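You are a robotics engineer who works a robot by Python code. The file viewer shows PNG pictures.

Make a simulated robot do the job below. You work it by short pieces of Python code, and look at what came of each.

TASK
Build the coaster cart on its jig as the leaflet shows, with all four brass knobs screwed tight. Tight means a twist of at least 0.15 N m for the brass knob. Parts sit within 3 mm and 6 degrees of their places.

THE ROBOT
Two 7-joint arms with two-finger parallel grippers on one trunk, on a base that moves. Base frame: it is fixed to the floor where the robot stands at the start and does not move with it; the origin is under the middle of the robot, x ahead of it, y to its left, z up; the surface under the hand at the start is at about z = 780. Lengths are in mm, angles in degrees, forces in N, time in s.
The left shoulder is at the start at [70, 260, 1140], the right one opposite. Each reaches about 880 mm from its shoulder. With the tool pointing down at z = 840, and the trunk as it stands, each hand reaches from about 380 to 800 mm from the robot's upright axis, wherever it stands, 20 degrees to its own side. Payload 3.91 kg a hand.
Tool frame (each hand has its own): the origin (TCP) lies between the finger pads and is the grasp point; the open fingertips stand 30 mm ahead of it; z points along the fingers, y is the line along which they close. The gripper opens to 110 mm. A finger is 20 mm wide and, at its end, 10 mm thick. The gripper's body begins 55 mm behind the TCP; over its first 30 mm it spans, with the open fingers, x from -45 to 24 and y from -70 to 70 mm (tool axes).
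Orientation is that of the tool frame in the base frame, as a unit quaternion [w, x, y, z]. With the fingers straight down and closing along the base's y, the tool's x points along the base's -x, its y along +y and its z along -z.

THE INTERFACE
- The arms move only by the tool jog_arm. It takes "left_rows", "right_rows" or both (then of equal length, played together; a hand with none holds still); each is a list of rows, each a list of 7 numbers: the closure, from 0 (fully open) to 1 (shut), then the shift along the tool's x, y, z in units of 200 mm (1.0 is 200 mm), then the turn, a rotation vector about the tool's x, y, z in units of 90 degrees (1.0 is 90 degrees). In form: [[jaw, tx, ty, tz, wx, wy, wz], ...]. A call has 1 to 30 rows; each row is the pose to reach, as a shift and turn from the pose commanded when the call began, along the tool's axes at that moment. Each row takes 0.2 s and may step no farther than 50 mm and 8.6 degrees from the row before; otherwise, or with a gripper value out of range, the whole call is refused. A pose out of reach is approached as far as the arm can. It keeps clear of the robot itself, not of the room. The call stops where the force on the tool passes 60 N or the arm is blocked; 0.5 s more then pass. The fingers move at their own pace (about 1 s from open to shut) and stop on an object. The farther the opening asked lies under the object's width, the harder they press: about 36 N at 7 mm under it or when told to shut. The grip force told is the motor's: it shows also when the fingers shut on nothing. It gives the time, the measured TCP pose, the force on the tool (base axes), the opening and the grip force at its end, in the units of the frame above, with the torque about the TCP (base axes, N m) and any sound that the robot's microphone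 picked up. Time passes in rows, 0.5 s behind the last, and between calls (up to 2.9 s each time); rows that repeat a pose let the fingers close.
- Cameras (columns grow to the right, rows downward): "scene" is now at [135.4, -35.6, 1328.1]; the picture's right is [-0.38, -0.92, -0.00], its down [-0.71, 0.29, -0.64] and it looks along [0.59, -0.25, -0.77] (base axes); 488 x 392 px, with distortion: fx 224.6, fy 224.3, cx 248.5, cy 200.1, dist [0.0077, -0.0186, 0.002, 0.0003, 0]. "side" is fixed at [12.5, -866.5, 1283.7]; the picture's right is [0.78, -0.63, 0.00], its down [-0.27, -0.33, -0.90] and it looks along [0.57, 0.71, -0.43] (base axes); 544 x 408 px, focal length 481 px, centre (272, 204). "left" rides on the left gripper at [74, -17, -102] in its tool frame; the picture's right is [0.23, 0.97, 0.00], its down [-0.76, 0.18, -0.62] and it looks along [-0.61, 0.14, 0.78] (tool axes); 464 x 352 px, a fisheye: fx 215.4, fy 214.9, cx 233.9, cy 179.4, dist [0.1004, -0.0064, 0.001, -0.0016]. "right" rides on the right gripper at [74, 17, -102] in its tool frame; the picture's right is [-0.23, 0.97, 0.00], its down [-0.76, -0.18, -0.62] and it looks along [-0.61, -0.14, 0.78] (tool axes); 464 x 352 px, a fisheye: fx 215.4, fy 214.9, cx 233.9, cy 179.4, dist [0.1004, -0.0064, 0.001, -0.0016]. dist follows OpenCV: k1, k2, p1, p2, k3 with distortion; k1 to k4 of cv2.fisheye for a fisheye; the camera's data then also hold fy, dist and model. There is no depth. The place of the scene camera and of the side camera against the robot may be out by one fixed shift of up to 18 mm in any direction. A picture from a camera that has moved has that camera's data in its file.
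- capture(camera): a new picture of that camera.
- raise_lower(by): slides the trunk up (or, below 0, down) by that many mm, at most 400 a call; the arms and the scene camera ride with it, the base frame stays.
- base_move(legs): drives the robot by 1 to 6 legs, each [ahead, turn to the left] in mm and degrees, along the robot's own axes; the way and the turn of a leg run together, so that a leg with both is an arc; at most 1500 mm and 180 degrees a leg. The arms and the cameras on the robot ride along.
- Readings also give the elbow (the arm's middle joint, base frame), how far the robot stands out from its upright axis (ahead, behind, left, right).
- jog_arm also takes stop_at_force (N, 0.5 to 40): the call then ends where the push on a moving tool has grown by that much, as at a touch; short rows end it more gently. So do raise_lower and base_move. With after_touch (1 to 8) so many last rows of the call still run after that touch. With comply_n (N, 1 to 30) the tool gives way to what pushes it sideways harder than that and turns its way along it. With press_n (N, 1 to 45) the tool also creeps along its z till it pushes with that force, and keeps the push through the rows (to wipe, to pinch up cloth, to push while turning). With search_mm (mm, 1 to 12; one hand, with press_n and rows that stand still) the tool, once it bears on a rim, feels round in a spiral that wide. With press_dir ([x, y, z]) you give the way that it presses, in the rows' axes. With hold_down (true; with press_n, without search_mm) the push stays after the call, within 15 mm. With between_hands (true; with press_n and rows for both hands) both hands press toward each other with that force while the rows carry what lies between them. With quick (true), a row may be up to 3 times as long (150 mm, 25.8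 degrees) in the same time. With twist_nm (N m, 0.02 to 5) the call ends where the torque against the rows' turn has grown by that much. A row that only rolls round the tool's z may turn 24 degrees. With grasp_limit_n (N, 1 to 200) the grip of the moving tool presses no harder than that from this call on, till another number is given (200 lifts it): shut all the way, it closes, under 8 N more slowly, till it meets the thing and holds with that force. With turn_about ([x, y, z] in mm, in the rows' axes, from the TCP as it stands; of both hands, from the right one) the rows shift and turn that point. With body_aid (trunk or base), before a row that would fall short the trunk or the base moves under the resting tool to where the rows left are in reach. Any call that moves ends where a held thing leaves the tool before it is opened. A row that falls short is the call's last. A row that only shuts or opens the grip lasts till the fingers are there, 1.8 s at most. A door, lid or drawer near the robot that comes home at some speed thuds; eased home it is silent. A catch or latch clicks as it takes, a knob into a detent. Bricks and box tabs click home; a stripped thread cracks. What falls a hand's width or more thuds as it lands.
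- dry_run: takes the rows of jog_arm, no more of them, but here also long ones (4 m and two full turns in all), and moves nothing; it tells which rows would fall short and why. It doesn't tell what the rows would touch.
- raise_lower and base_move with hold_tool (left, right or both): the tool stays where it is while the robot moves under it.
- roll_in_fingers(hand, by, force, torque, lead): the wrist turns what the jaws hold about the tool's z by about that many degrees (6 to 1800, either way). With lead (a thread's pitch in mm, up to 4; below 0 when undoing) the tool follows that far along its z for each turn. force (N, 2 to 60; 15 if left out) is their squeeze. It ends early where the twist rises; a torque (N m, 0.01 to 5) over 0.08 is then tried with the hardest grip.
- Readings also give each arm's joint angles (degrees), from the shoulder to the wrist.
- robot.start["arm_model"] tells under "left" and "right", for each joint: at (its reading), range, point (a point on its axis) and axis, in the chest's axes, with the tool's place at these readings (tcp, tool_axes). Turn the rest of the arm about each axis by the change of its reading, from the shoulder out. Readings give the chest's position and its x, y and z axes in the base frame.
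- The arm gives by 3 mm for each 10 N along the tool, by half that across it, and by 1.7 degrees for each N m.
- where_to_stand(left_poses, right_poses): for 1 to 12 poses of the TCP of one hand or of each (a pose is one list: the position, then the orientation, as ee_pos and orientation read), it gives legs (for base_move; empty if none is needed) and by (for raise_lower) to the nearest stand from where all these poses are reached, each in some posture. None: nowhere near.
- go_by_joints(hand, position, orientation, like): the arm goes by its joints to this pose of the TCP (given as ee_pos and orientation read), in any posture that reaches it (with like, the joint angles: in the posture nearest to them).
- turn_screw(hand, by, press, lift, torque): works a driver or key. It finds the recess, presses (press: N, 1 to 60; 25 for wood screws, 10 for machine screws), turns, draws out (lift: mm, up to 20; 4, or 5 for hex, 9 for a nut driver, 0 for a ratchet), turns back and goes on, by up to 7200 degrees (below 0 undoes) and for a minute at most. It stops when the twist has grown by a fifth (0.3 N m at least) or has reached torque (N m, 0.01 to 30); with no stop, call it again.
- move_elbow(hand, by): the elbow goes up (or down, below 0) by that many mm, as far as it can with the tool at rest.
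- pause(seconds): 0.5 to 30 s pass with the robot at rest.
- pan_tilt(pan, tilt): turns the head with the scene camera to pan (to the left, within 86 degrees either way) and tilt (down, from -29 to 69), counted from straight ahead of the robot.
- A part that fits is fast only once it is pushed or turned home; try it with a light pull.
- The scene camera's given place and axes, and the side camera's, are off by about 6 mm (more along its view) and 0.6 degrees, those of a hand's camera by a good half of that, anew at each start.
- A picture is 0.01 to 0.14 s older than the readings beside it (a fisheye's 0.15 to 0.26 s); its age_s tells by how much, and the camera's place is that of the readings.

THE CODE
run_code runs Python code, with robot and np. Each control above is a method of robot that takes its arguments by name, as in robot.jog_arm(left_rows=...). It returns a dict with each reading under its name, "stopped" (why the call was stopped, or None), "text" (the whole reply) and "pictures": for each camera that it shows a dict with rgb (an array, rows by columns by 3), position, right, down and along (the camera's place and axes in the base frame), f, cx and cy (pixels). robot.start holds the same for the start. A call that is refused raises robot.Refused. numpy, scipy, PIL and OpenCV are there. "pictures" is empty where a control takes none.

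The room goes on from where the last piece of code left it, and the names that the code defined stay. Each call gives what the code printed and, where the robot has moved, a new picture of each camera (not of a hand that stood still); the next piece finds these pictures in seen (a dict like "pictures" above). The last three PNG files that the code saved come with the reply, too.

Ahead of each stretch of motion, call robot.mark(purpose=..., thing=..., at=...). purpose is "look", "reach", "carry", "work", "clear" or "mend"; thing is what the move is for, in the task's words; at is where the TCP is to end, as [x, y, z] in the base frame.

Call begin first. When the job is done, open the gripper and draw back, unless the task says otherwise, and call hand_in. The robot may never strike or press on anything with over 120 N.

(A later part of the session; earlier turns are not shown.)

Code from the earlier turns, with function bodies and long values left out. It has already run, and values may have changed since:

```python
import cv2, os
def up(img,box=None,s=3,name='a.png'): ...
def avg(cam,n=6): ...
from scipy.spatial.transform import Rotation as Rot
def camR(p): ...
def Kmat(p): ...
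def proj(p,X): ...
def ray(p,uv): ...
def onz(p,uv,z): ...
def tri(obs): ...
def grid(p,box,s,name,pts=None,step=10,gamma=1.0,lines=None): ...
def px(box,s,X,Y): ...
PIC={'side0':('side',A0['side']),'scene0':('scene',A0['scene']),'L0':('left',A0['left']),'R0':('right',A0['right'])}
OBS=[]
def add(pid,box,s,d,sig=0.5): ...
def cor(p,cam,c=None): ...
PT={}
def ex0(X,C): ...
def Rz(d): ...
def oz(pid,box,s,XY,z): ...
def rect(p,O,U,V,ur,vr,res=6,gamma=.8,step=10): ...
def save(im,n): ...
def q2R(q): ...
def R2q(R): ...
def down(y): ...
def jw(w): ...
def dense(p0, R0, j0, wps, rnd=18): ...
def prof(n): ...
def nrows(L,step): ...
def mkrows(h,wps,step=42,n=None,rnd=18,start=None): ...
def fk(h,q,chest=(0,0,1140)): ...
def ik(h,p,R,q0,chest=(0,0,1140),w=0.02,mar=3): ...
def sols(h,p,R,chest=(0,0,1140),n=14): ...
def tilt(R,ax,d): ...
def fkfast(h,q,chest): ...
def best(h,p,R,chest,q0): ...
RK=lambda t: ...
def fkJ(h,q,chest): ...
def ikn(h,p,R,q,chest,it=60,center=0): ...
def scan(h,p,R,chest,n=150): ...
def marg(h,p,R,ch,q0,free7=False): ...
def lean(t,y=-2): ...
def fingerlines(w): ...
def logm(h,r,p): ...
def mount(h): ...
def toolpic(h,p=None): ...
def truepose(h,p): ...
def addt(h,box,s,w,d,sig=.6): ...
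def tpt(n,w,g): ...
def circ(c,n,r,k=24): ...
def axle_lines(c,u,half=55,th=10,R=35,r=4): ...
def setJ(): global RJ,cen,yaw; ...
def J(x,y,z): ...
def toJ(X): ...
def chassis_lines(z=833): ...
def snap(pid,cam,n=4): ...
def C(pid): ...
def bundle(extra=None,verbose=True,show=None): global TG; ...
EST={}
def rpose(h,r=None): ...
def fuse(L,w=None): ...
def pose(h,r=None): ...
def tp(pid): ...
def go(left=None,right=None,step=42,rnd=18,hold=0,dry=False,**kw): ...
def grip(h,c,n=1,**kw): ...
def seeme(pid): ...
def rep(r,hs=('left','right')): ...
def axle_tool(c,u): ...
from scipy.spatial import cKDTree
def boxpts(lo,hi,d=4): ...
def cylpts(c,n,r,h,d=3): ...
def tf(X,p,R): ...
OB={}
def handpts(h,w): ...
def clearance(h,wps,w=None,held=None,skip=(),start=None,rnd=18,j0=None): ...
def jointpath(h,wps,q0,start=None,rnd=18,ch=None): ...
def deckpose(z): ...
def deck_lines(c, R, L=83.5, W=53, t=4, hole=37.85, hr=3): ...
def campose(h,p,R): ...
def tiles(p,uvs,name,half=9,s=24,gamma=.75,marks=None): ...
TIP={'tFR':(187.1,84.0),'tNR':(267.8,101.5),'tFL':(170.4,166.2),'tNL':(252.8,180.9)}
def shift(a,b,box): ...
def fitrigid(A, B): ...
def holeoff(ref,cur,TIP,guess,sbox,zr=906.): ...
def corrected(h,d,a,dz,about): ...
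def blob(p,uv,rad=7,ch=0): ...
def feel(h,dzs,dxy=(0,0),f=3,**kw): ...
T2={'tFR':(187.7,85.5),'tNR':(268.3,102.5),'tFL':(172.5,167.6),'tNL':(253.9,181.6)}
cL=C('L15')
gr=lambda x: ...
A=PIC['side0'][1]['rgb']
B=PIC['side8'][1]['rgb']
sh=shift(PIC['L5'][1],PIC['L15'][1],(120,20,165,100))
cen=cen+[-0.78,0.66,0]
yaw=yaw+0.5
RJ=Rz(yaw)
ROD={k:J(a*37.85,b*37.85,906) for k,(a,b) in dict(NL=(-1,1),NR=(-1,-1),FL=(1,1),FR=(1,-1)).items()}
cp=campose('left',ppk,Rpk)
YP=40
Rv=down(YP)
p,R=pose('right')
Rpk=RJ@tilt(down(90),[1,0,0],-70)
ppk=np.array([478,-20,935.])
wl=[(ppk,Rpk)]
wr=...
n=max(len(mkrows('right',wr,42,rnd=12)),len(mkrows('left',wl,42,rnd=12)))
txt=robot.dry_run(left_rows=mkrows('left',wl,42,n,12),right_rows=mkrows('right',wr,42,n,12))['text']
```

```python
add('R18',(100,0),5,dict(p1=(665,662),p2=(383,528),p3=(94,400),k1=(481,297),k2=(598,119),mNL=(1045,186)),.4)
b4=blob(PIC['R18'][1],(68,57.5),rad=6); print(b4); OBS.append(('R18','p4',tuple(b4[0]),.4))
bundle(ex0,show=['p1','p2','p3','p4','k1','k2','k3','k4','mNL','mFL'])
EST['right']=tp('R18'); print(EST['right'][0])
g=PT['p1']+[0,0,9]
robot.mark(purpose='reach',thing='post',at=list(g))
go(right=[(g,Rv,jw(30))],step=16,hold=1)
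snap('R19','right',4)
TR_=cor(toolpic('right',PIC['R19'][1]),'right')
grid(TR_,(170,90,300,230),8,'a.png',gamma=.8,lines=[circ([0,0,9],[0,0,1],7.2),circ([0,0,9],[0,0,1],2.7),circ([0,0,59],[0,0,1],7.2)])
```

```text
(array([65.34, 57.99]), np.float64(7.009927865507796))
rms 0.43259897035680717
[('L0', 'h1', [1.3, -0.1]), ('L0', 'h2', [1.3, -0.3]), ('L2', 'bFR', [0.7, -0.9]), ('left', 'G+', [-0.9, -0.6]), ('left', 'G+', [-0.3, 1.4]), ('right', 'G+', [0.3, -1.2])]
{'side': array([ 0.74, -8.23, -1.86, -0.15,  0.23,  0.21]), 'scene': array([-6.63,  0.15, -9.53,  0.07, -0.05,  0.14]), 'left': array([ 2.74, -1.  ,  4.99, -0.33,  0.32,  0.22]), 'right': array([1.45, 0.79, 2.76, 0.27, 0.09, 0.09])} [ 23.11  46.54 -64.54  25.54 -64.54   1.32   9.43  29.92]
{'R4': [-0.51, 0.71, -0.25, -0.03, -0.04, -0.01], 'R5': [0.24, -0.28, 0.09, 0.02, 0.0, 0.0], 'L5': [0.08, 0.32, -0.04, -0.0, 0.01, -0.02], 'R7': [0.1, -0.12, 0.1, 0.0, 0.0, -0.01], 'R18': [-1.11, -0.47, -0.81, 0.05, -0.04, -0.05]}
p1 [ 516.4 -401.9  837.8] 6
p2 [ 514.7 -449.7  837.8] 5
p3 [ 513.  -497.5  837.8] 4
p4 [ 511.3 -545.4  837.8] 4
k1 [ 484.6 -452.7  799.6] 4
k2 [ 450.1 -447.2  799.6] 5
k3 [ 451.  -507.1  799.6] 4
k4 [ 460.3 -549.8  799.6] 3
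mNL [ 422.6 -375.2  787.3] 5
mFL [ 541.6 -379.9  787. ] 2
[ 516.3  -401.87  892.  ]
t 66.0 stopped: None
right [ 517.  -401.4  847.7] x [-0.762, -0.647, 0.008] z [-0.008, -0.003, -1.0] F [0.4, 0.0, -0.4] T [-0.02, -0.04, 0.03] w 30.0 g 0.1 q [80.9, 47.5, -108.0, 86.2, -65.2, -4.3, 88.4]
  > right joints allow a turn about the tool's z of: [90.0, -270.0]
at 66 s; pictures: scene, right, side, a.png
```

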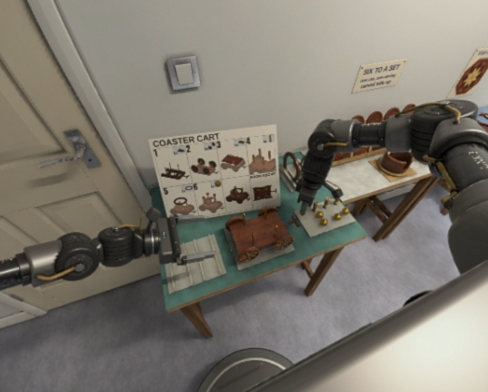

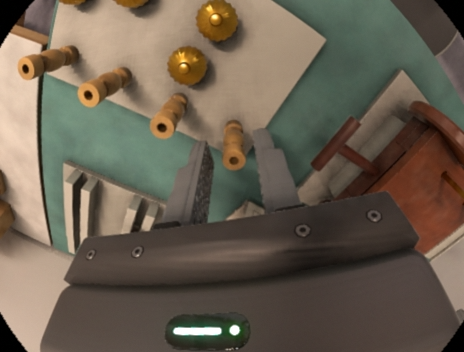

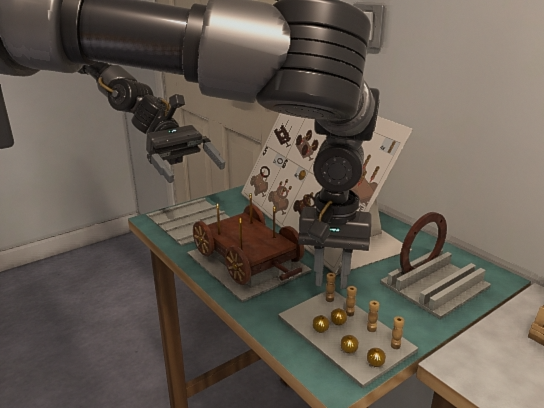

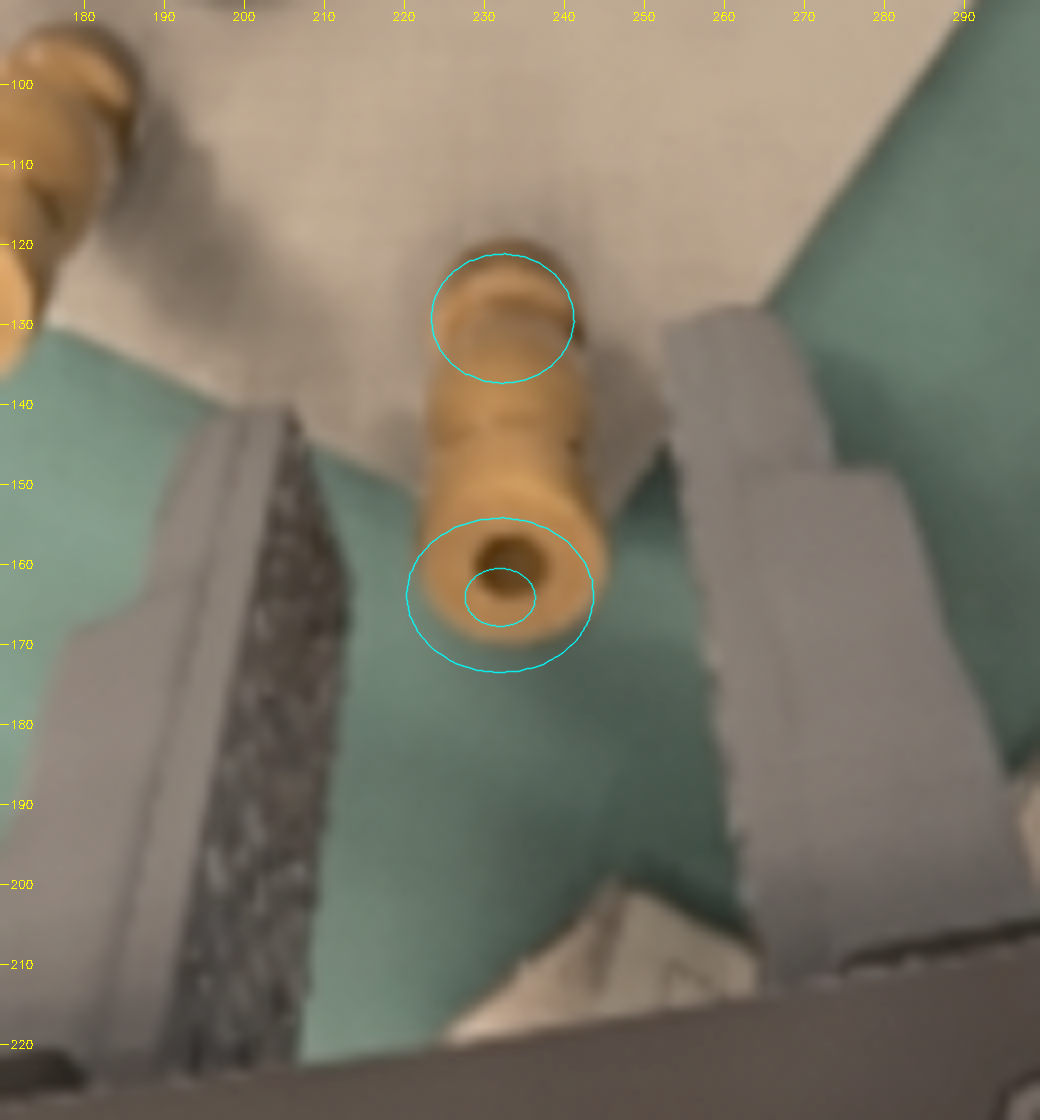

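```python
add('R19',(170,90),8,dict(p1=(511,565)),.4)
for k,g_ in (('p2',(163,126.5)),('p3',(89,95.5)),('p4',(26,70))):
    b=blob(PIC['R19'][1],g_,rad=7); print(k,b); OBS.append(('R19',k,tuple(b[0]),.4))
r=grip('right',1.0)
p,R=pose('right'); rod=ROD['FL']
hov=np.r_[rod[:2],906+59+20]-Rv@[1.5,0,0]
robot.mark(purpose='carry',thing='post',at=[float(rod[0]),float(rod[1]),900.5])
wr=[(p+[0,0,95],Rv),(np.array([520,-300,992]),),(hov,)]
postT=cylpts([1.5,0,35],[0,0,1],7.3,50)
clearance('right',wr,14,postT,skip=('posts',))
go(right=wr,hold=2)
snap('R20','right',8); snap('L17','left',8); snap('side9','side',6)
TR_=cor(toolpic('right',PIC['R20'][1]),'right')
grid(TR_,(190,70,280,190),10,'a.png',gamma=.8,lines=[circ([1.5,0,11],[0,0,1],7.2),circ([1.5,0,11],[0,0,1],2.7),circ([1.5,0,59],[0,0,1],7.2),circ([1.5,0,79],[0,0,1],2)])
grid(C('L17'),(160,0,240,100),10,'b.png',gamma=.8)
```

```text
p2 (array([161.28, 127.17]), np.float64(9.739422266375435))
p3 (array([87.81, 94.8 ]), np.float64(9.316604912130943))
p4 (array([25.11, 68.51]), np.float64(8.136857890256438))
t 66.8 stopped: None
right [ 517.1 -401.4  847.6] x [-0.762, -0.647, 0.008] z [-0.008, -0.003, -1.0] F [-0.5, 0.4, -0.2] T [0.0, 0.0, 0.01] w 13.9 g 36.1 q [80.9, 47.5, -108.0, 86.2, -65.2, -4.3, 88.3]
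  > right joints allow a turn about the tool's z of: [90.0, -270.0]
{'hand-table': (37.8, 0.0), 'hand-knobs': (35.5, 0.0), 'held-table': (7.9, 0.0), 'held-knobs': (39.3, 0.04), 'held-rods': (20.0, 1.0)}
t 69.7 stopped: None
right [ 522.5 -167.2  985.6] x [-0.767, -0.641, -0.006] z [0.002, 0.007, -1.0] F [0.5, 0.2, 0.1] T [-0.01, -0.01, 0.02] w 13.9 g 35.5 q [101.6, 21.7, -112.8, 100.7, -69.6, 7.2, 128.3]
  > right joints allow a turn about the tool's z of: [40.0, -310.0]
at 70 s; pictures: scene, right, side, a.png, b.png
```

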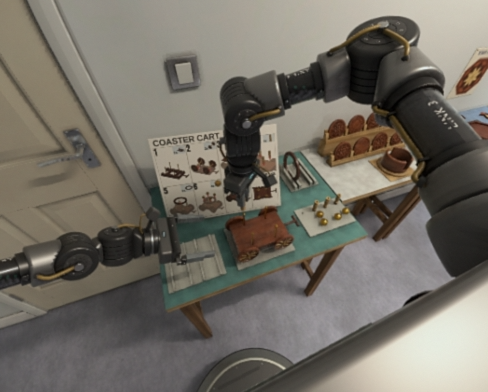

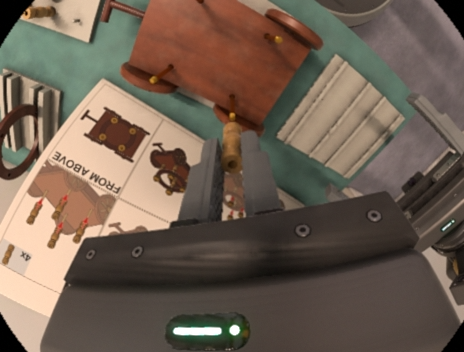

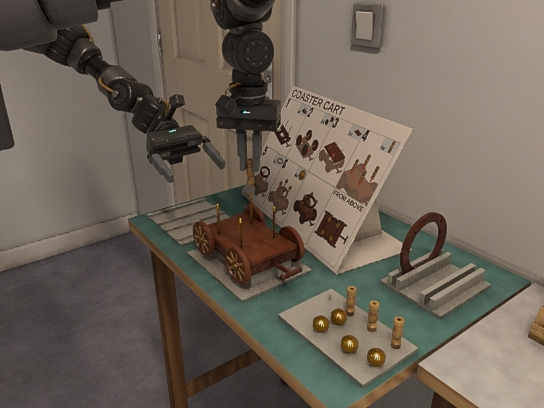

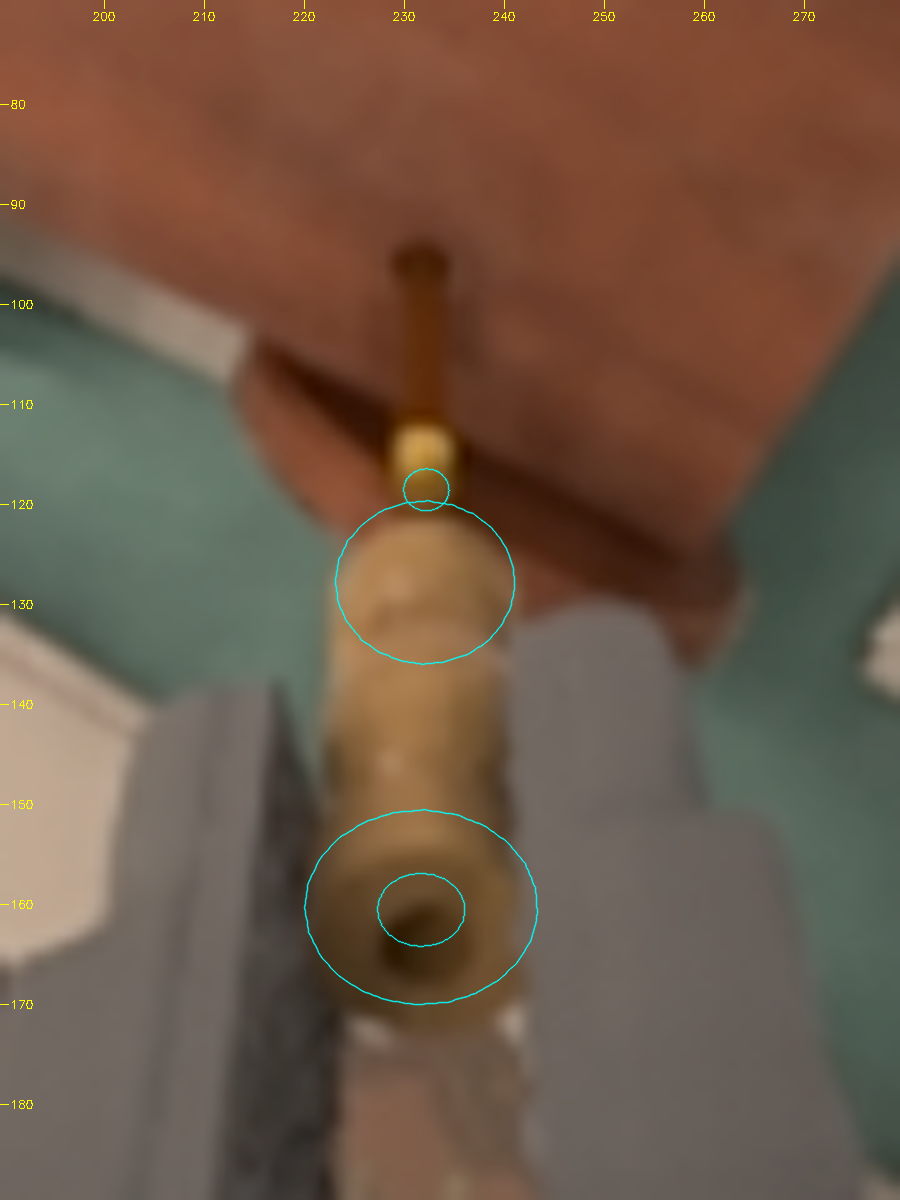

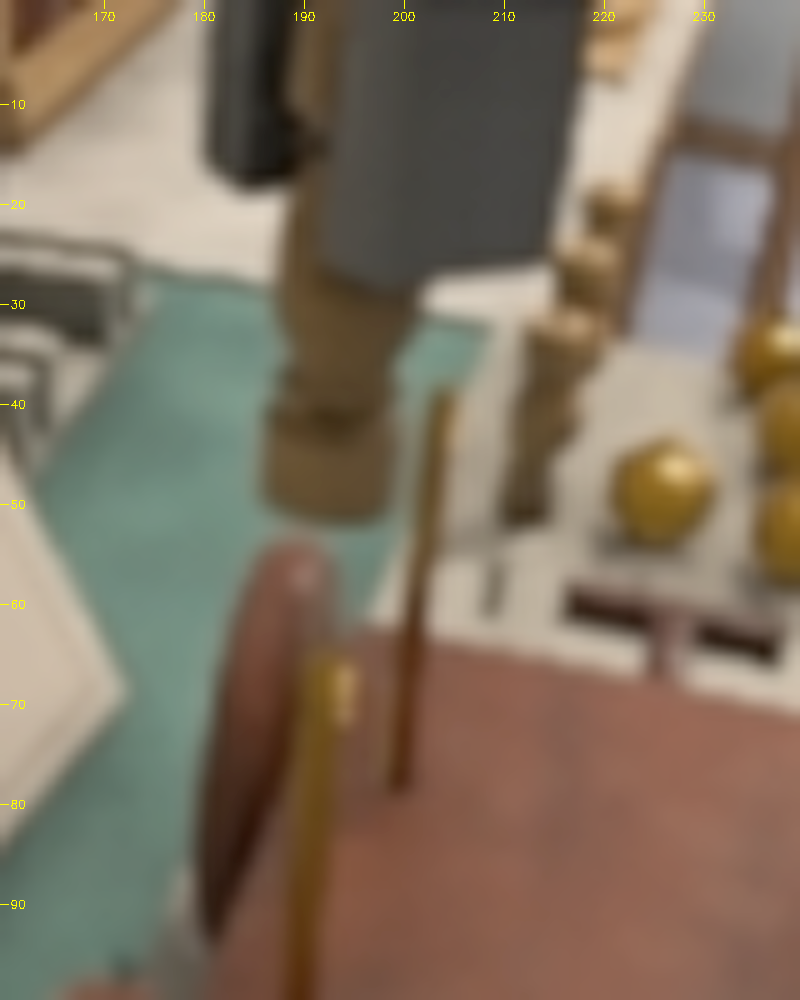

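```python
p,R=pose('right')
go(right=[(p+[-1.05,-0.95,-16],)],step=9,hold=1)
r=feel('right',[2,4,6,8,11,15],f=3)
snap('L18','left',4); snap('R21','right',4)
grid(C('L18'),(160,0,240,120),8,'b.png',gamma=.8)
```

```text
t 70.6 stopped: None
right [ 521.9 -170.2  970.5] x [-0.767, -0.641, -0.004] z [-0.0, 0.006, -1.0] F [0.1, -0.7, -0.3] T [0.02, -0.02, -0.06] w 13.9 g 35.9 q [99.8, 21.7, -113.4, 100.0, -68.8, 5.6, 127.6]
  > right joints allow a turn about the tool's z of: [40.0, -310.0]
t 72.2 stopped: None
right [ 522.3 -170.   955.4] x [-0.767, -0.641, -0.004] z [-0.0, 0.006, -1.0] F [-0.2, -0.8, 0.5] T [0.03, 0.04, 0.02] w 13.9 g 35.6 q [98.1, 21.5, -113.8, 99.2, -68.0, 4.3, 127.1]
  > right joints allow a turn about the tool's z of: [50.0, -310.0]
at 72 s; pictures: scene, right, side, b.png
```

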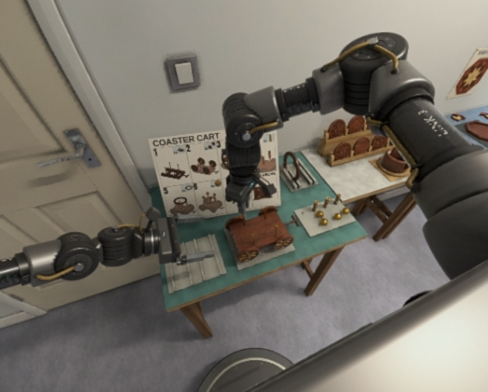

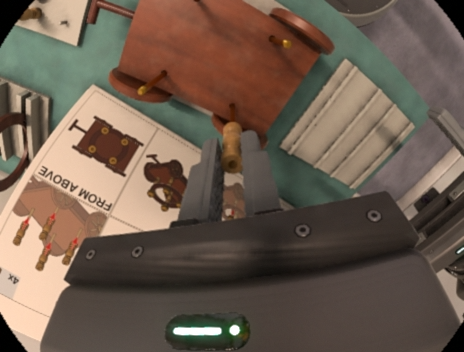

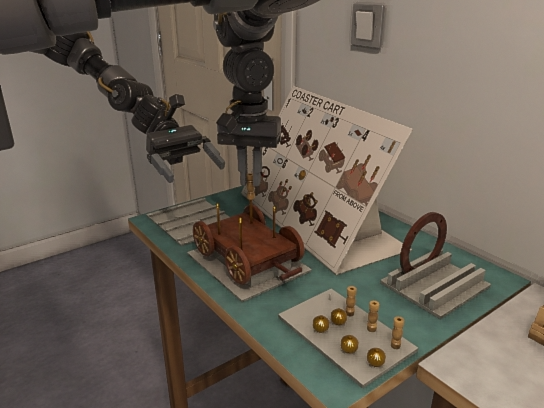

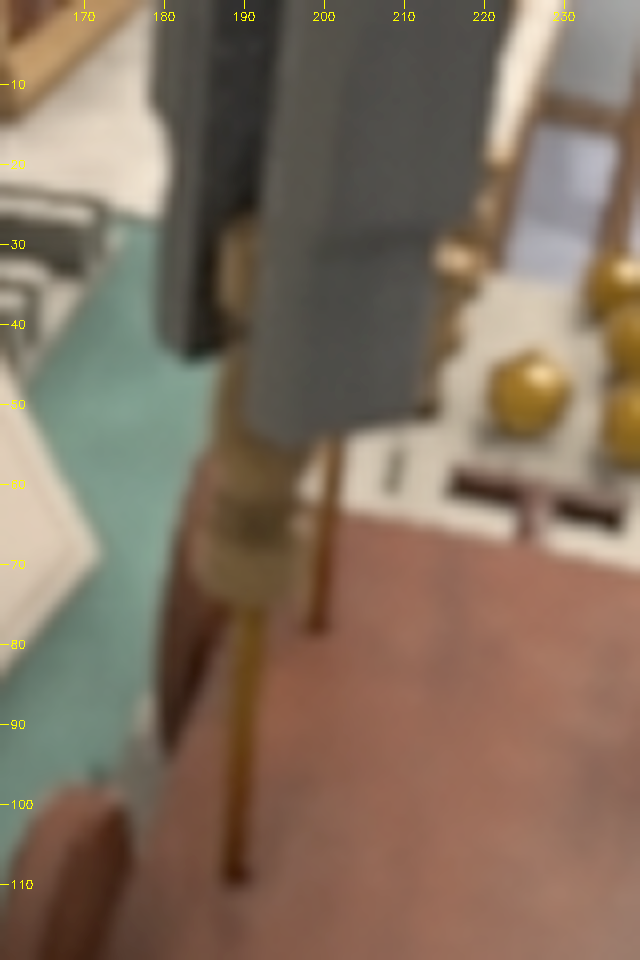

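```python
def seat_post():
    z=pose('right')[0][2]; D=z-897.5
    r=feel('right',list(np.linspace(0,D,8)[1:]),f=6); return r
r=seat_post()
if abs(r['right_ee_pos'][2]-900.5)<4:
    p,R=pose('right'); print('seated TCP',p)
    robot.mark(purpose='clear',thing='post',at=list(p+[0,0,55]))
    grip('right',jw(28))
    bundle(ex0,verbose=False); print([PT['p%d'%i] for i in (2,3,4)])
    robot.mark(purpose='reach',thing='post',at=list(PT['p2']+[0,0,9]))
    wr=[(p+[0,0,68],Rv),(np.array([518,-300,965]),),(PT['p2']+[0,0,85],Rv,jw(30)),(PT['p2']+[0,0,48],)]
    clearance('right',wr,rnd=12)
    go(right=wr,rnd=12,hold=2)
    snap('R22','right',4); snap('L19','left',4)
    TR_=cor(toolpic('right',PIC['R22'][1]),'right')
    grid(TR_,(170,70,300,200),6,'a.png',gamma=.8,lines=[circ([0,0,48],[0,0,1],7.2),circ([0,0,48],[0,0,1],2.7)])
    grid(C('L19'),(150,0,290,170),6,'b.png',gamma=.8)
```

```text
t 75.2 stopped: stopped in row 7 (right hand): the force on the tool changed by as much as was asked; the commanded pose now lies on the row's line, as far along as the tool got
right [ 521.4 -170.   901.8] x [-0.767, -0.641, -0.006] z [0.002, 0.007, -1.0] F [0.2, 0.7, 0.7] T [-0.03, -0.01, 0.03] w 13.9 g 36.2 q [92.0, 20.2, -116.3, 94.9, -64.0, -0.3, 124.2]
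  > right joints allow a turn about the tool's z of: [50.0, -300.0]
  > stopped in row 7 (right hand): the force on the tool changed by as much as was asked; the commanded pose now lies on the row's line, as far along as the tool got
seated TCP [ 521.4 -170.   901.8]
t 75.7 stopped: None
right [ 521.6 -170.1  901.6] x [-0.767, -0.641, -0.006] z [0.002, 0.007, -1.0] F [0.3, 0.4, -0.4] T [0.02, 0.03, 0.04] w 27.9 g 0.1 q [92.0, 20.2, -116.3, 94.8, -64.0, -0.3, 124.2]
  > right joints allow a turn about the tool's z of: [50.0, -300.0]
[array([ 514.54, -449.42,  837.47]), array([ 512.83, -497.14,  837.43]), array([ 511.16, -544.96,  837.44])]
{'hand-chassis': (38.6, 0.0), 'hand-rods': (9.8, 0.0), 'hand-wheels': (16.0, 0.0), 'hand-deck': (30.1, 0.0), 'hand-posts': (19.5, 1.0), 'hand-knobs': (43.6, 1.0)}
t 78.8 stopped: None
right [ 514.3 -449.4  886.5] x [-0.766, -0.643, -0.002] z [0.002, 0.001, -1.0] F [-0.1, -0.1, -0.1] T [-0.03, -0.01, -0.01] w 30.1 g 0.1 q [94.1, 50.6, -124.6, 87.9, -58.6, 3.6, 87.6]
  > right joints allow a turn about the tool's z of: [90.0, -260.0]
at 79 s; pictures: scene, right, side, a.png, b.png
```

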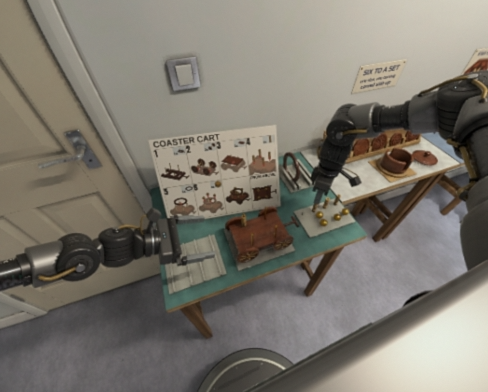

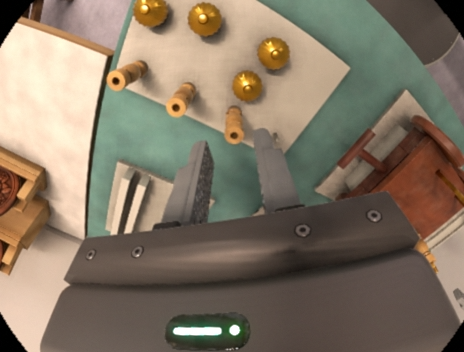

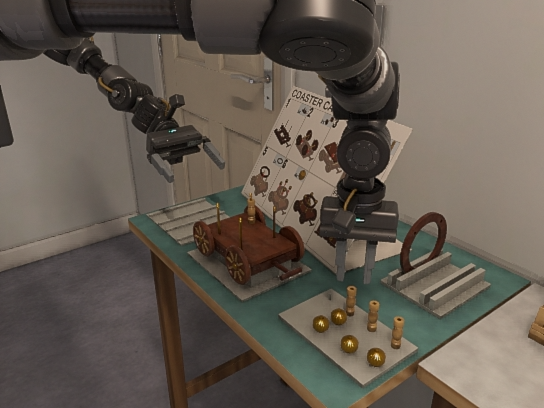

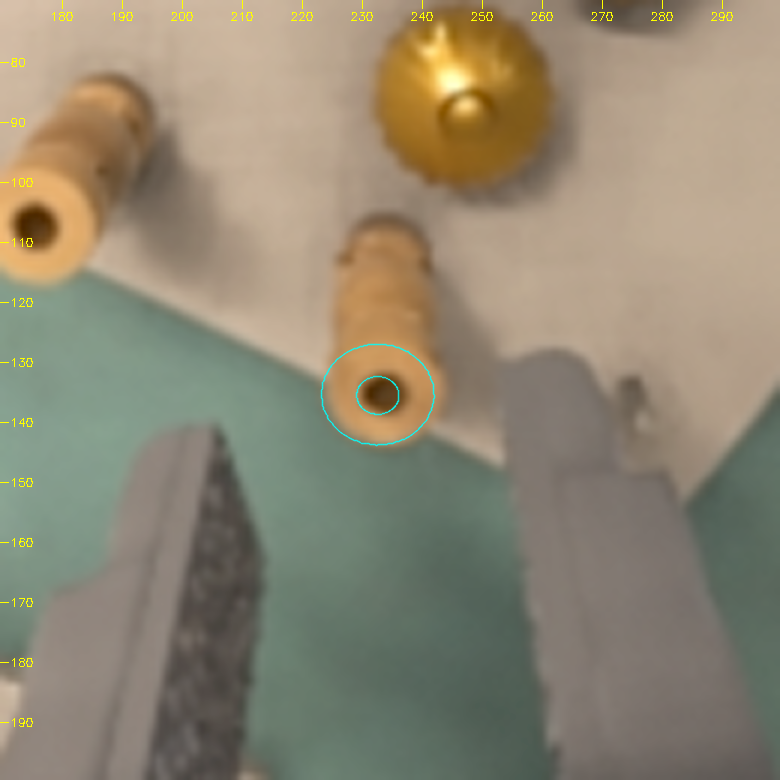

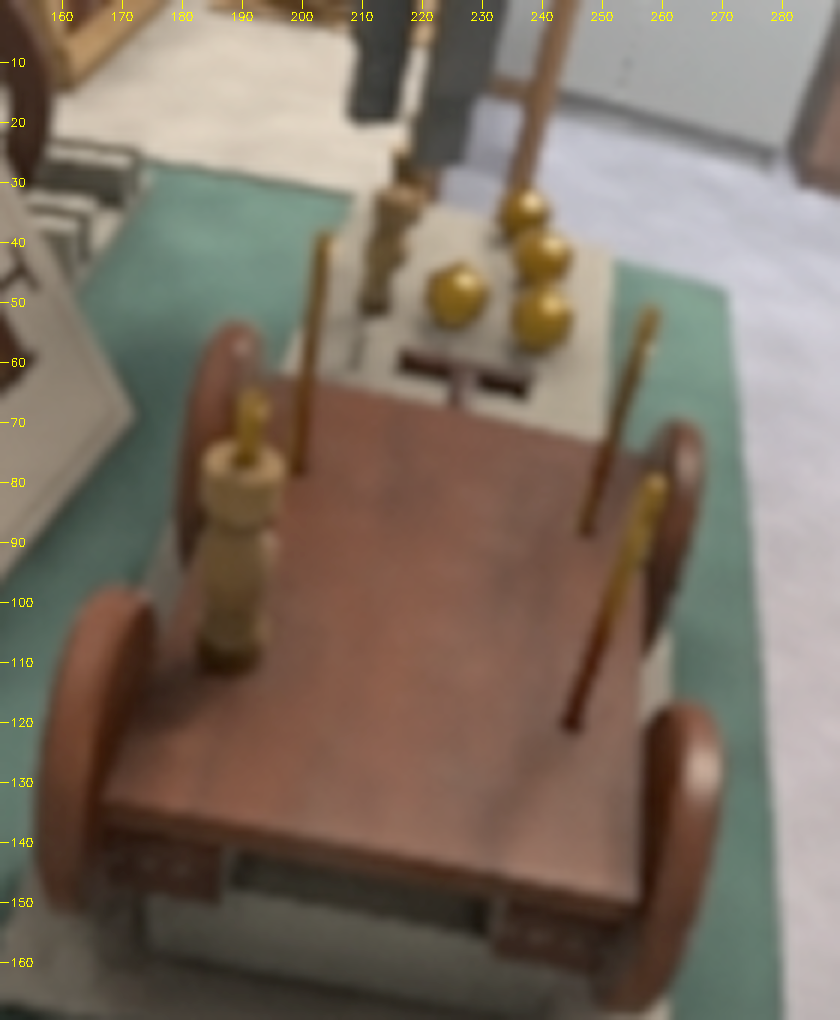

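```python
def TRp(pid): return cor(toolpic('right',PIC[pid][1]),'right')
def pick_post(pid,name,rodk,out):
    p,R=pose('right'); h=p[2]-837.5
    uv,_=blob(PIC[pid][1],proj(TRp(pid),[0,0,h])[0],rad=6); c=onz(TRp(pid),uv,h)[0]; print('post in tool',c)
    assert np.hypot(*c[:2])<3
    g=p+R@c+[0,0,9]
    robot.mark(purpose='reach',thing='post',at=list(g))
    go(right=[(g,Rv)],step=18,hold=1)
    r=grip('right',1.0); assert 12<r['right_gripper_width']<16
    p,R=pose('right'); rod=ROD[rodk]; hov=np.r_[rod[:2],985.5]
    robot.mark(purpose='carry',thing='post',at=[float(rod[0]),float(rod[1]),901.5])
    mid=p+(hov-p)*.45; mid[2]=990
    wr=[(p+[0,0,95],Rv),(mid,),(hov,)]
    clearance('right',wr,14,cylpts([0,0,34],[0,0,1],7.3,50),skip=('posts',))
    go(right=wr,hold=3)
    look_post(out,rodk)
def look_post(out,rodk):
    snap('R'+out,'right',8); snap('L'+out,'left',8); T=TRp('R'+out); h=pose('right')[0][2]-906
    uv,_=blob(PIC['R'+out][1],(232,164),rad=7); print('top hole',uv,onz(T,uv,9.5),'rod depth',h)
    grid(T,(210,100,255,180),14,'a.png',gamma=.8,step=5,lines=[circ([0,0,59],[0,0,1],7.2),circ([0,0,h],[0,0,1],2),circ([0,0,h+64],[0,0,1],3)])
    u_,v_=proj(C('L'+out),ROD[rodk])[0].astype(int)
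    grid(C('L'+out),(u_-25,max(0,v_-45),u_+25,v_+35),14,'b.png',gamma=.8,step=5,lines=[[ROD[rodk]-[0,0,60],ROD[rodk]+[0,0,50]]])
pick_post('R22','p2','NL','23')
```

```text
post in tool [-0.15  0.94 48.38]
t 79.9 stopped: None
right [ 514.8 -449.8  846.4] x [-0.766, -0.643, -0.001] z [-0.001, 0.002, -1.0] F [-0.3, -0.1, 0.5] T [-0.03, 0.03, -0.06] w 30.1 g 0.0 q [88.5, 48.9, -124.3, 83.9, -54.7, 2.5, 86.2]
  > right joints allow a turn about the tool's z of: [90.0, -260.0]
t 80.7 stopped: None
right [ 515.  -449.5  846.3] x [-0.766, -0.643, 0.006] z [-0.002, -0.007, -1.0] F [-0.5, -0.3, 0.6] T [0.03, -0.02, 0.05] w 13.6 g 36.0 q [88.6, 48.5, -124.4, 83.8, -55.0, 2.3, 86.4]
  > right joints allow a turn about the tool's z of: [90.0, -260.0]
{'hand-table': (36.9, 0.0), 'hand-knobs': (5.2, 0.0), 'held-table': (7.9, 0.0), 'held-knobs': (9.9, 0.05), 'held-rods': (21.5, 1.0)}
t 84.0 stopped: None
right [ 446.8 -168.4  985.2] x [-0.766, -0.643, -0.001] z [0.003, -0.003, -1.0] F [-0.4, -0.4, -0.6] T [0.05, 0.0, -0.01] w 13.6 g 36.0 q [101.6, 23.9, -111.7, 118.8, -70.3, 1.2, 143.1]
  > right joints allow a turn about the tool's z of: [30.0, -320.0]
top hole [230.87 163.03] [[ 0.52 -0.69  9.5 ]] rod depth 79.37999999999988
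at 84 s; pictures: scene, right, side, a.png, b.png
```

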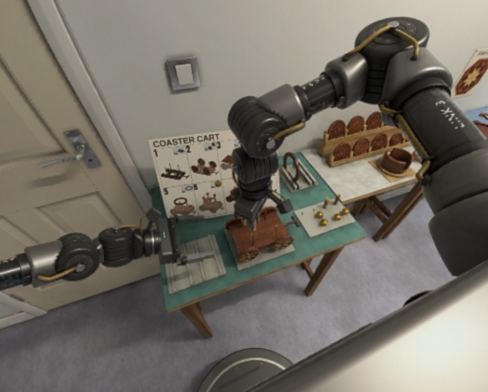

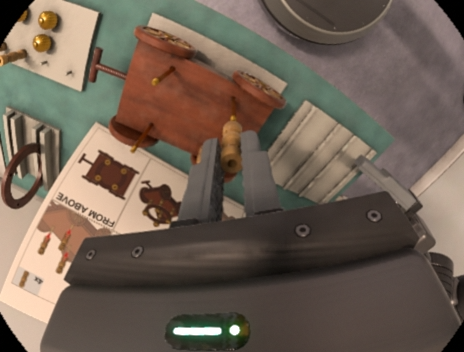

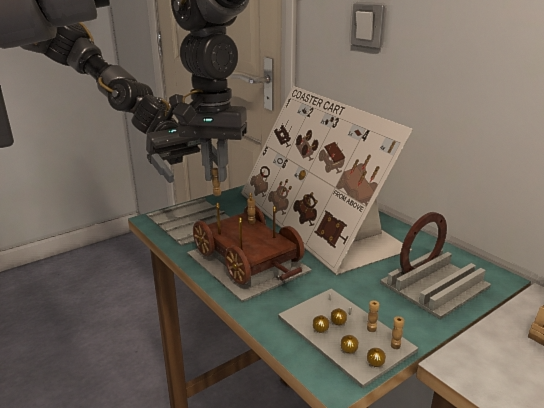

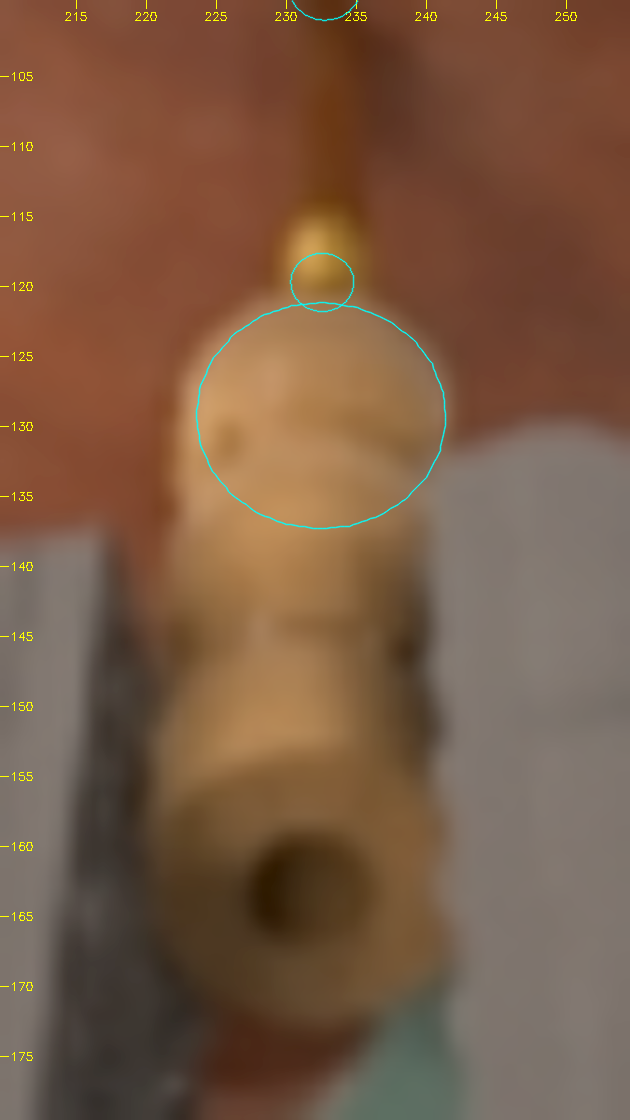

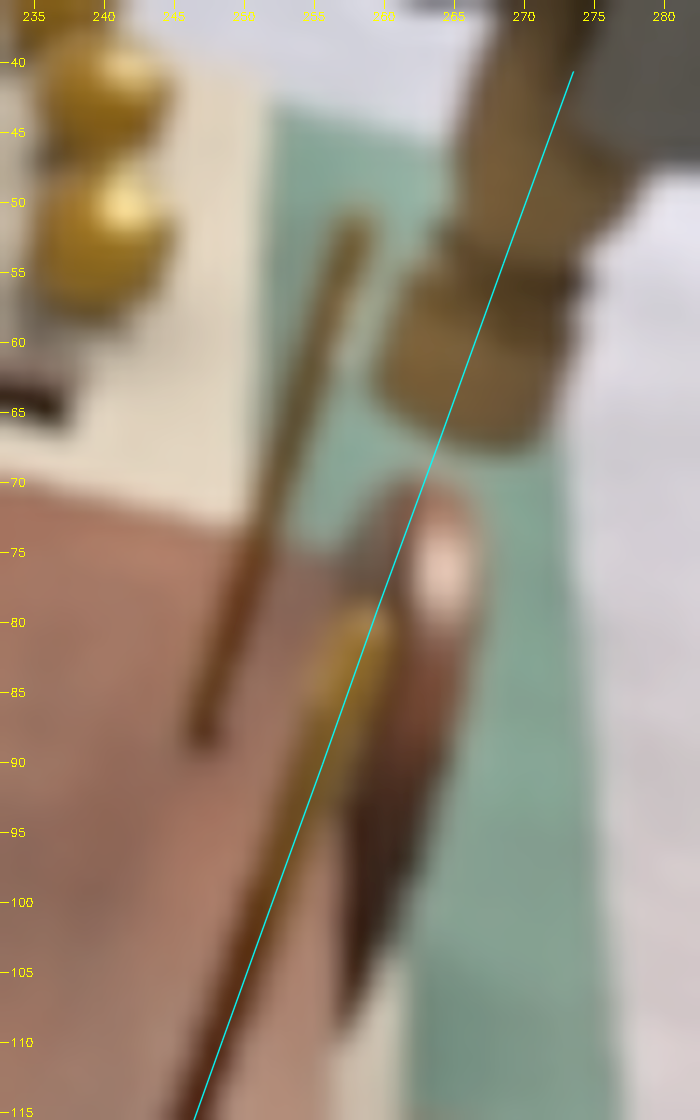

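```python
def insert_post(d):
    p,R=pose('right')
    go(right=[([p[0]+d[0],p[1]+d[1],970.0],)],step=9,hold=1)
    D=pose('right')[0][2]-898
    r=feel('right',[2,4,6,8,11,15,22,30,38,46,54,62,D-3,D],f=4)
    return abs(r['right_ee_pos'][2]-901.5)<3
def next_post(name,out):
    p,R=pose('right')
    robot.mark(purpose='clear',thing='post',at=list(p+[0,0,55]))
    grip('right',jw(28))
    robot.mark(purpose='reach',thing='post',at=list(PT[name]+[0,0,9]))
    mid=p+(PT[name]-p)*.45; mid[2]=962
    wr=[(p+[0,0,66],Rv),(mid,),(PT[name]+[0,0,85],Rv,jw(30)),(PT[name]+[0,0,48],)]
    clearance('right',wr,rnd=12)
    go(right=wr,rnd=12,hold=2)
    snap('R'+out,'right',4); snap('L'+out,'left',4)
    grid(C('L'+out),(150,0,290,170),5,'c.png',gamma=.8)
ok=insert_post((1.05,1.35)); print(ok)
if ok:
    next_post('p3','24'); pick_post('R24','p3','FR','25')
else:
    snap('L24','left',4); grid(C('L24'),(220,30,290,130),8,'c.png',gamma=.8)
```

```text
t 84.9 stopped: None
right [ 447.2 -166.9  971.1] x [-0.766, -0.643, -0.001] z [0.003, -0.003, -1.0] F [0.1, 0.5, -0.5] T [0.01, 0.0, 0.04] w 13.6 g 36.2 q [99.7, 23.4, -112.3, 117.6, -69.7, -0.5, 142.4]
  > right joints allow a turn about the tool's z of: [30.0, -320.0]
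t 89.2 stopped: stopped in row 14 (right hand): the force on the tool changed by as much as was asked; the commanded pose now lies on the row's line, as far along as the tool got
right [ 446.9 -167.6  900.9] x [-0.766, -0.643, -0.001] z [0.003, -0.003, -1.0] F [0.9, -0.1, -0.3] T [0.04, 0.01, 0.0] w 13.6 g 35.8 q [91.7, 22.2, -116.2, 112.0, -65.7, -7.9, 137.8]
  > right joints allow a turn about the tool's z of: [30.0, -310.0]
  > stopped in row 14 (right hand): the force on the tool changed by as much as was asked; the commanded pose now lies on the row's line, as far along as the tool got
True
t 90.0 stopped: None
right [ 447.  -165.8  901.4] x [-0.766, -0.643, -0.001] z [0.003, -0.003, -1.0] F [-0.2, 0.0, 0.2] T [-0.02, -0.02, 0.02] w 27.7 g 0.2 q [91.6, 22.1, -116.2, 112.1, -65.7, -8.0, 138.0]
  > right joints allow a turn about the tool's z of: [30.0, -310.0]
{'hand-chassis': (38.0, 0.0), 'hand-rods': (10.4, 0.0), 'hand-wheels': (7.9, 0.0), 'hand-deck': (29.4, 0.0), 'hand-posts': (19.3, 1.0)}
t 93.2 stopped: None
right [ 514.1 -498.1  884.5] x [-0.766, -0.643, 0.004] z [-0.004, -0.001, -1.0] F [0.5, 0.0, 0.0] T [-0.03, 0.05, -0.01] w 28.9 g 0.0 q [95.0, 53.1, -126.7, 82.4, -58.3, 7.1, 80.2]
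  > right joints allow a turn about the tool's z of: [100.0, -260.0]
post in tool [ 0.69  0.41 47.56]
t 94.5 stopped: None
right [ 512.2 -498.3  847. ] x [-0.766, -0.643, 0.004] z [-0.004, -0.001, -1.0] F [-0.9, 0.4, 0.0] T [0.01, 0.02, 0.01] w 28.9 g 0.2 q [86.6, 52.3, -121.5, 78.1, -56.5, 4.6, 77.6]
  > right joints allow a turn about the tool's z of: [100.0, -260.0]
t 95.3 stopped: None
right [ 512.3 -498.8  846.6] x [-0.765, -0.645, -0.002] z [-0.002, 0.006, -1.0] F [0.4, -0.7, -0.3] T [0.02, 0.0, 0.0] w 13.6 g 35.7 q [86.5, 52.6, -121.3, 78.1, -56.1, 4.9, 77.3]
  > right joints allow a turn about the tool's z of: [100.0, -260.0]
{'hand-table': (37.1, 0.0), 'hand-knobs': (22.4, 0.0), 'held-table': (8.3, 0.0), 'held-knobs': (32.2, 0.05), 'held-rods': (21.5, 1.0)}
t 98.4 stopped: None
right [ 518.8 -243.4  986.3] x [-0.766, -0.643, 0.004] z [-0.003, -0.003, -1.0] F [-0.2, -0.4, 0.1] T [0.02, 0.0, 0.02] w 13.6 g 35.8 q [101.6, 31.5, -114.1, 103.2, -70.6, 5.7, 120.4]
  > right joints allow a turn about the tool's z of: [50.0, -300.0]
top hole [232.15 166.36] [[-2.05 -0.53  9.5 ]] rod depth 79.81999999999994
at 98 s; pictures: scene, right, side, c.png, a.png, b.png
```

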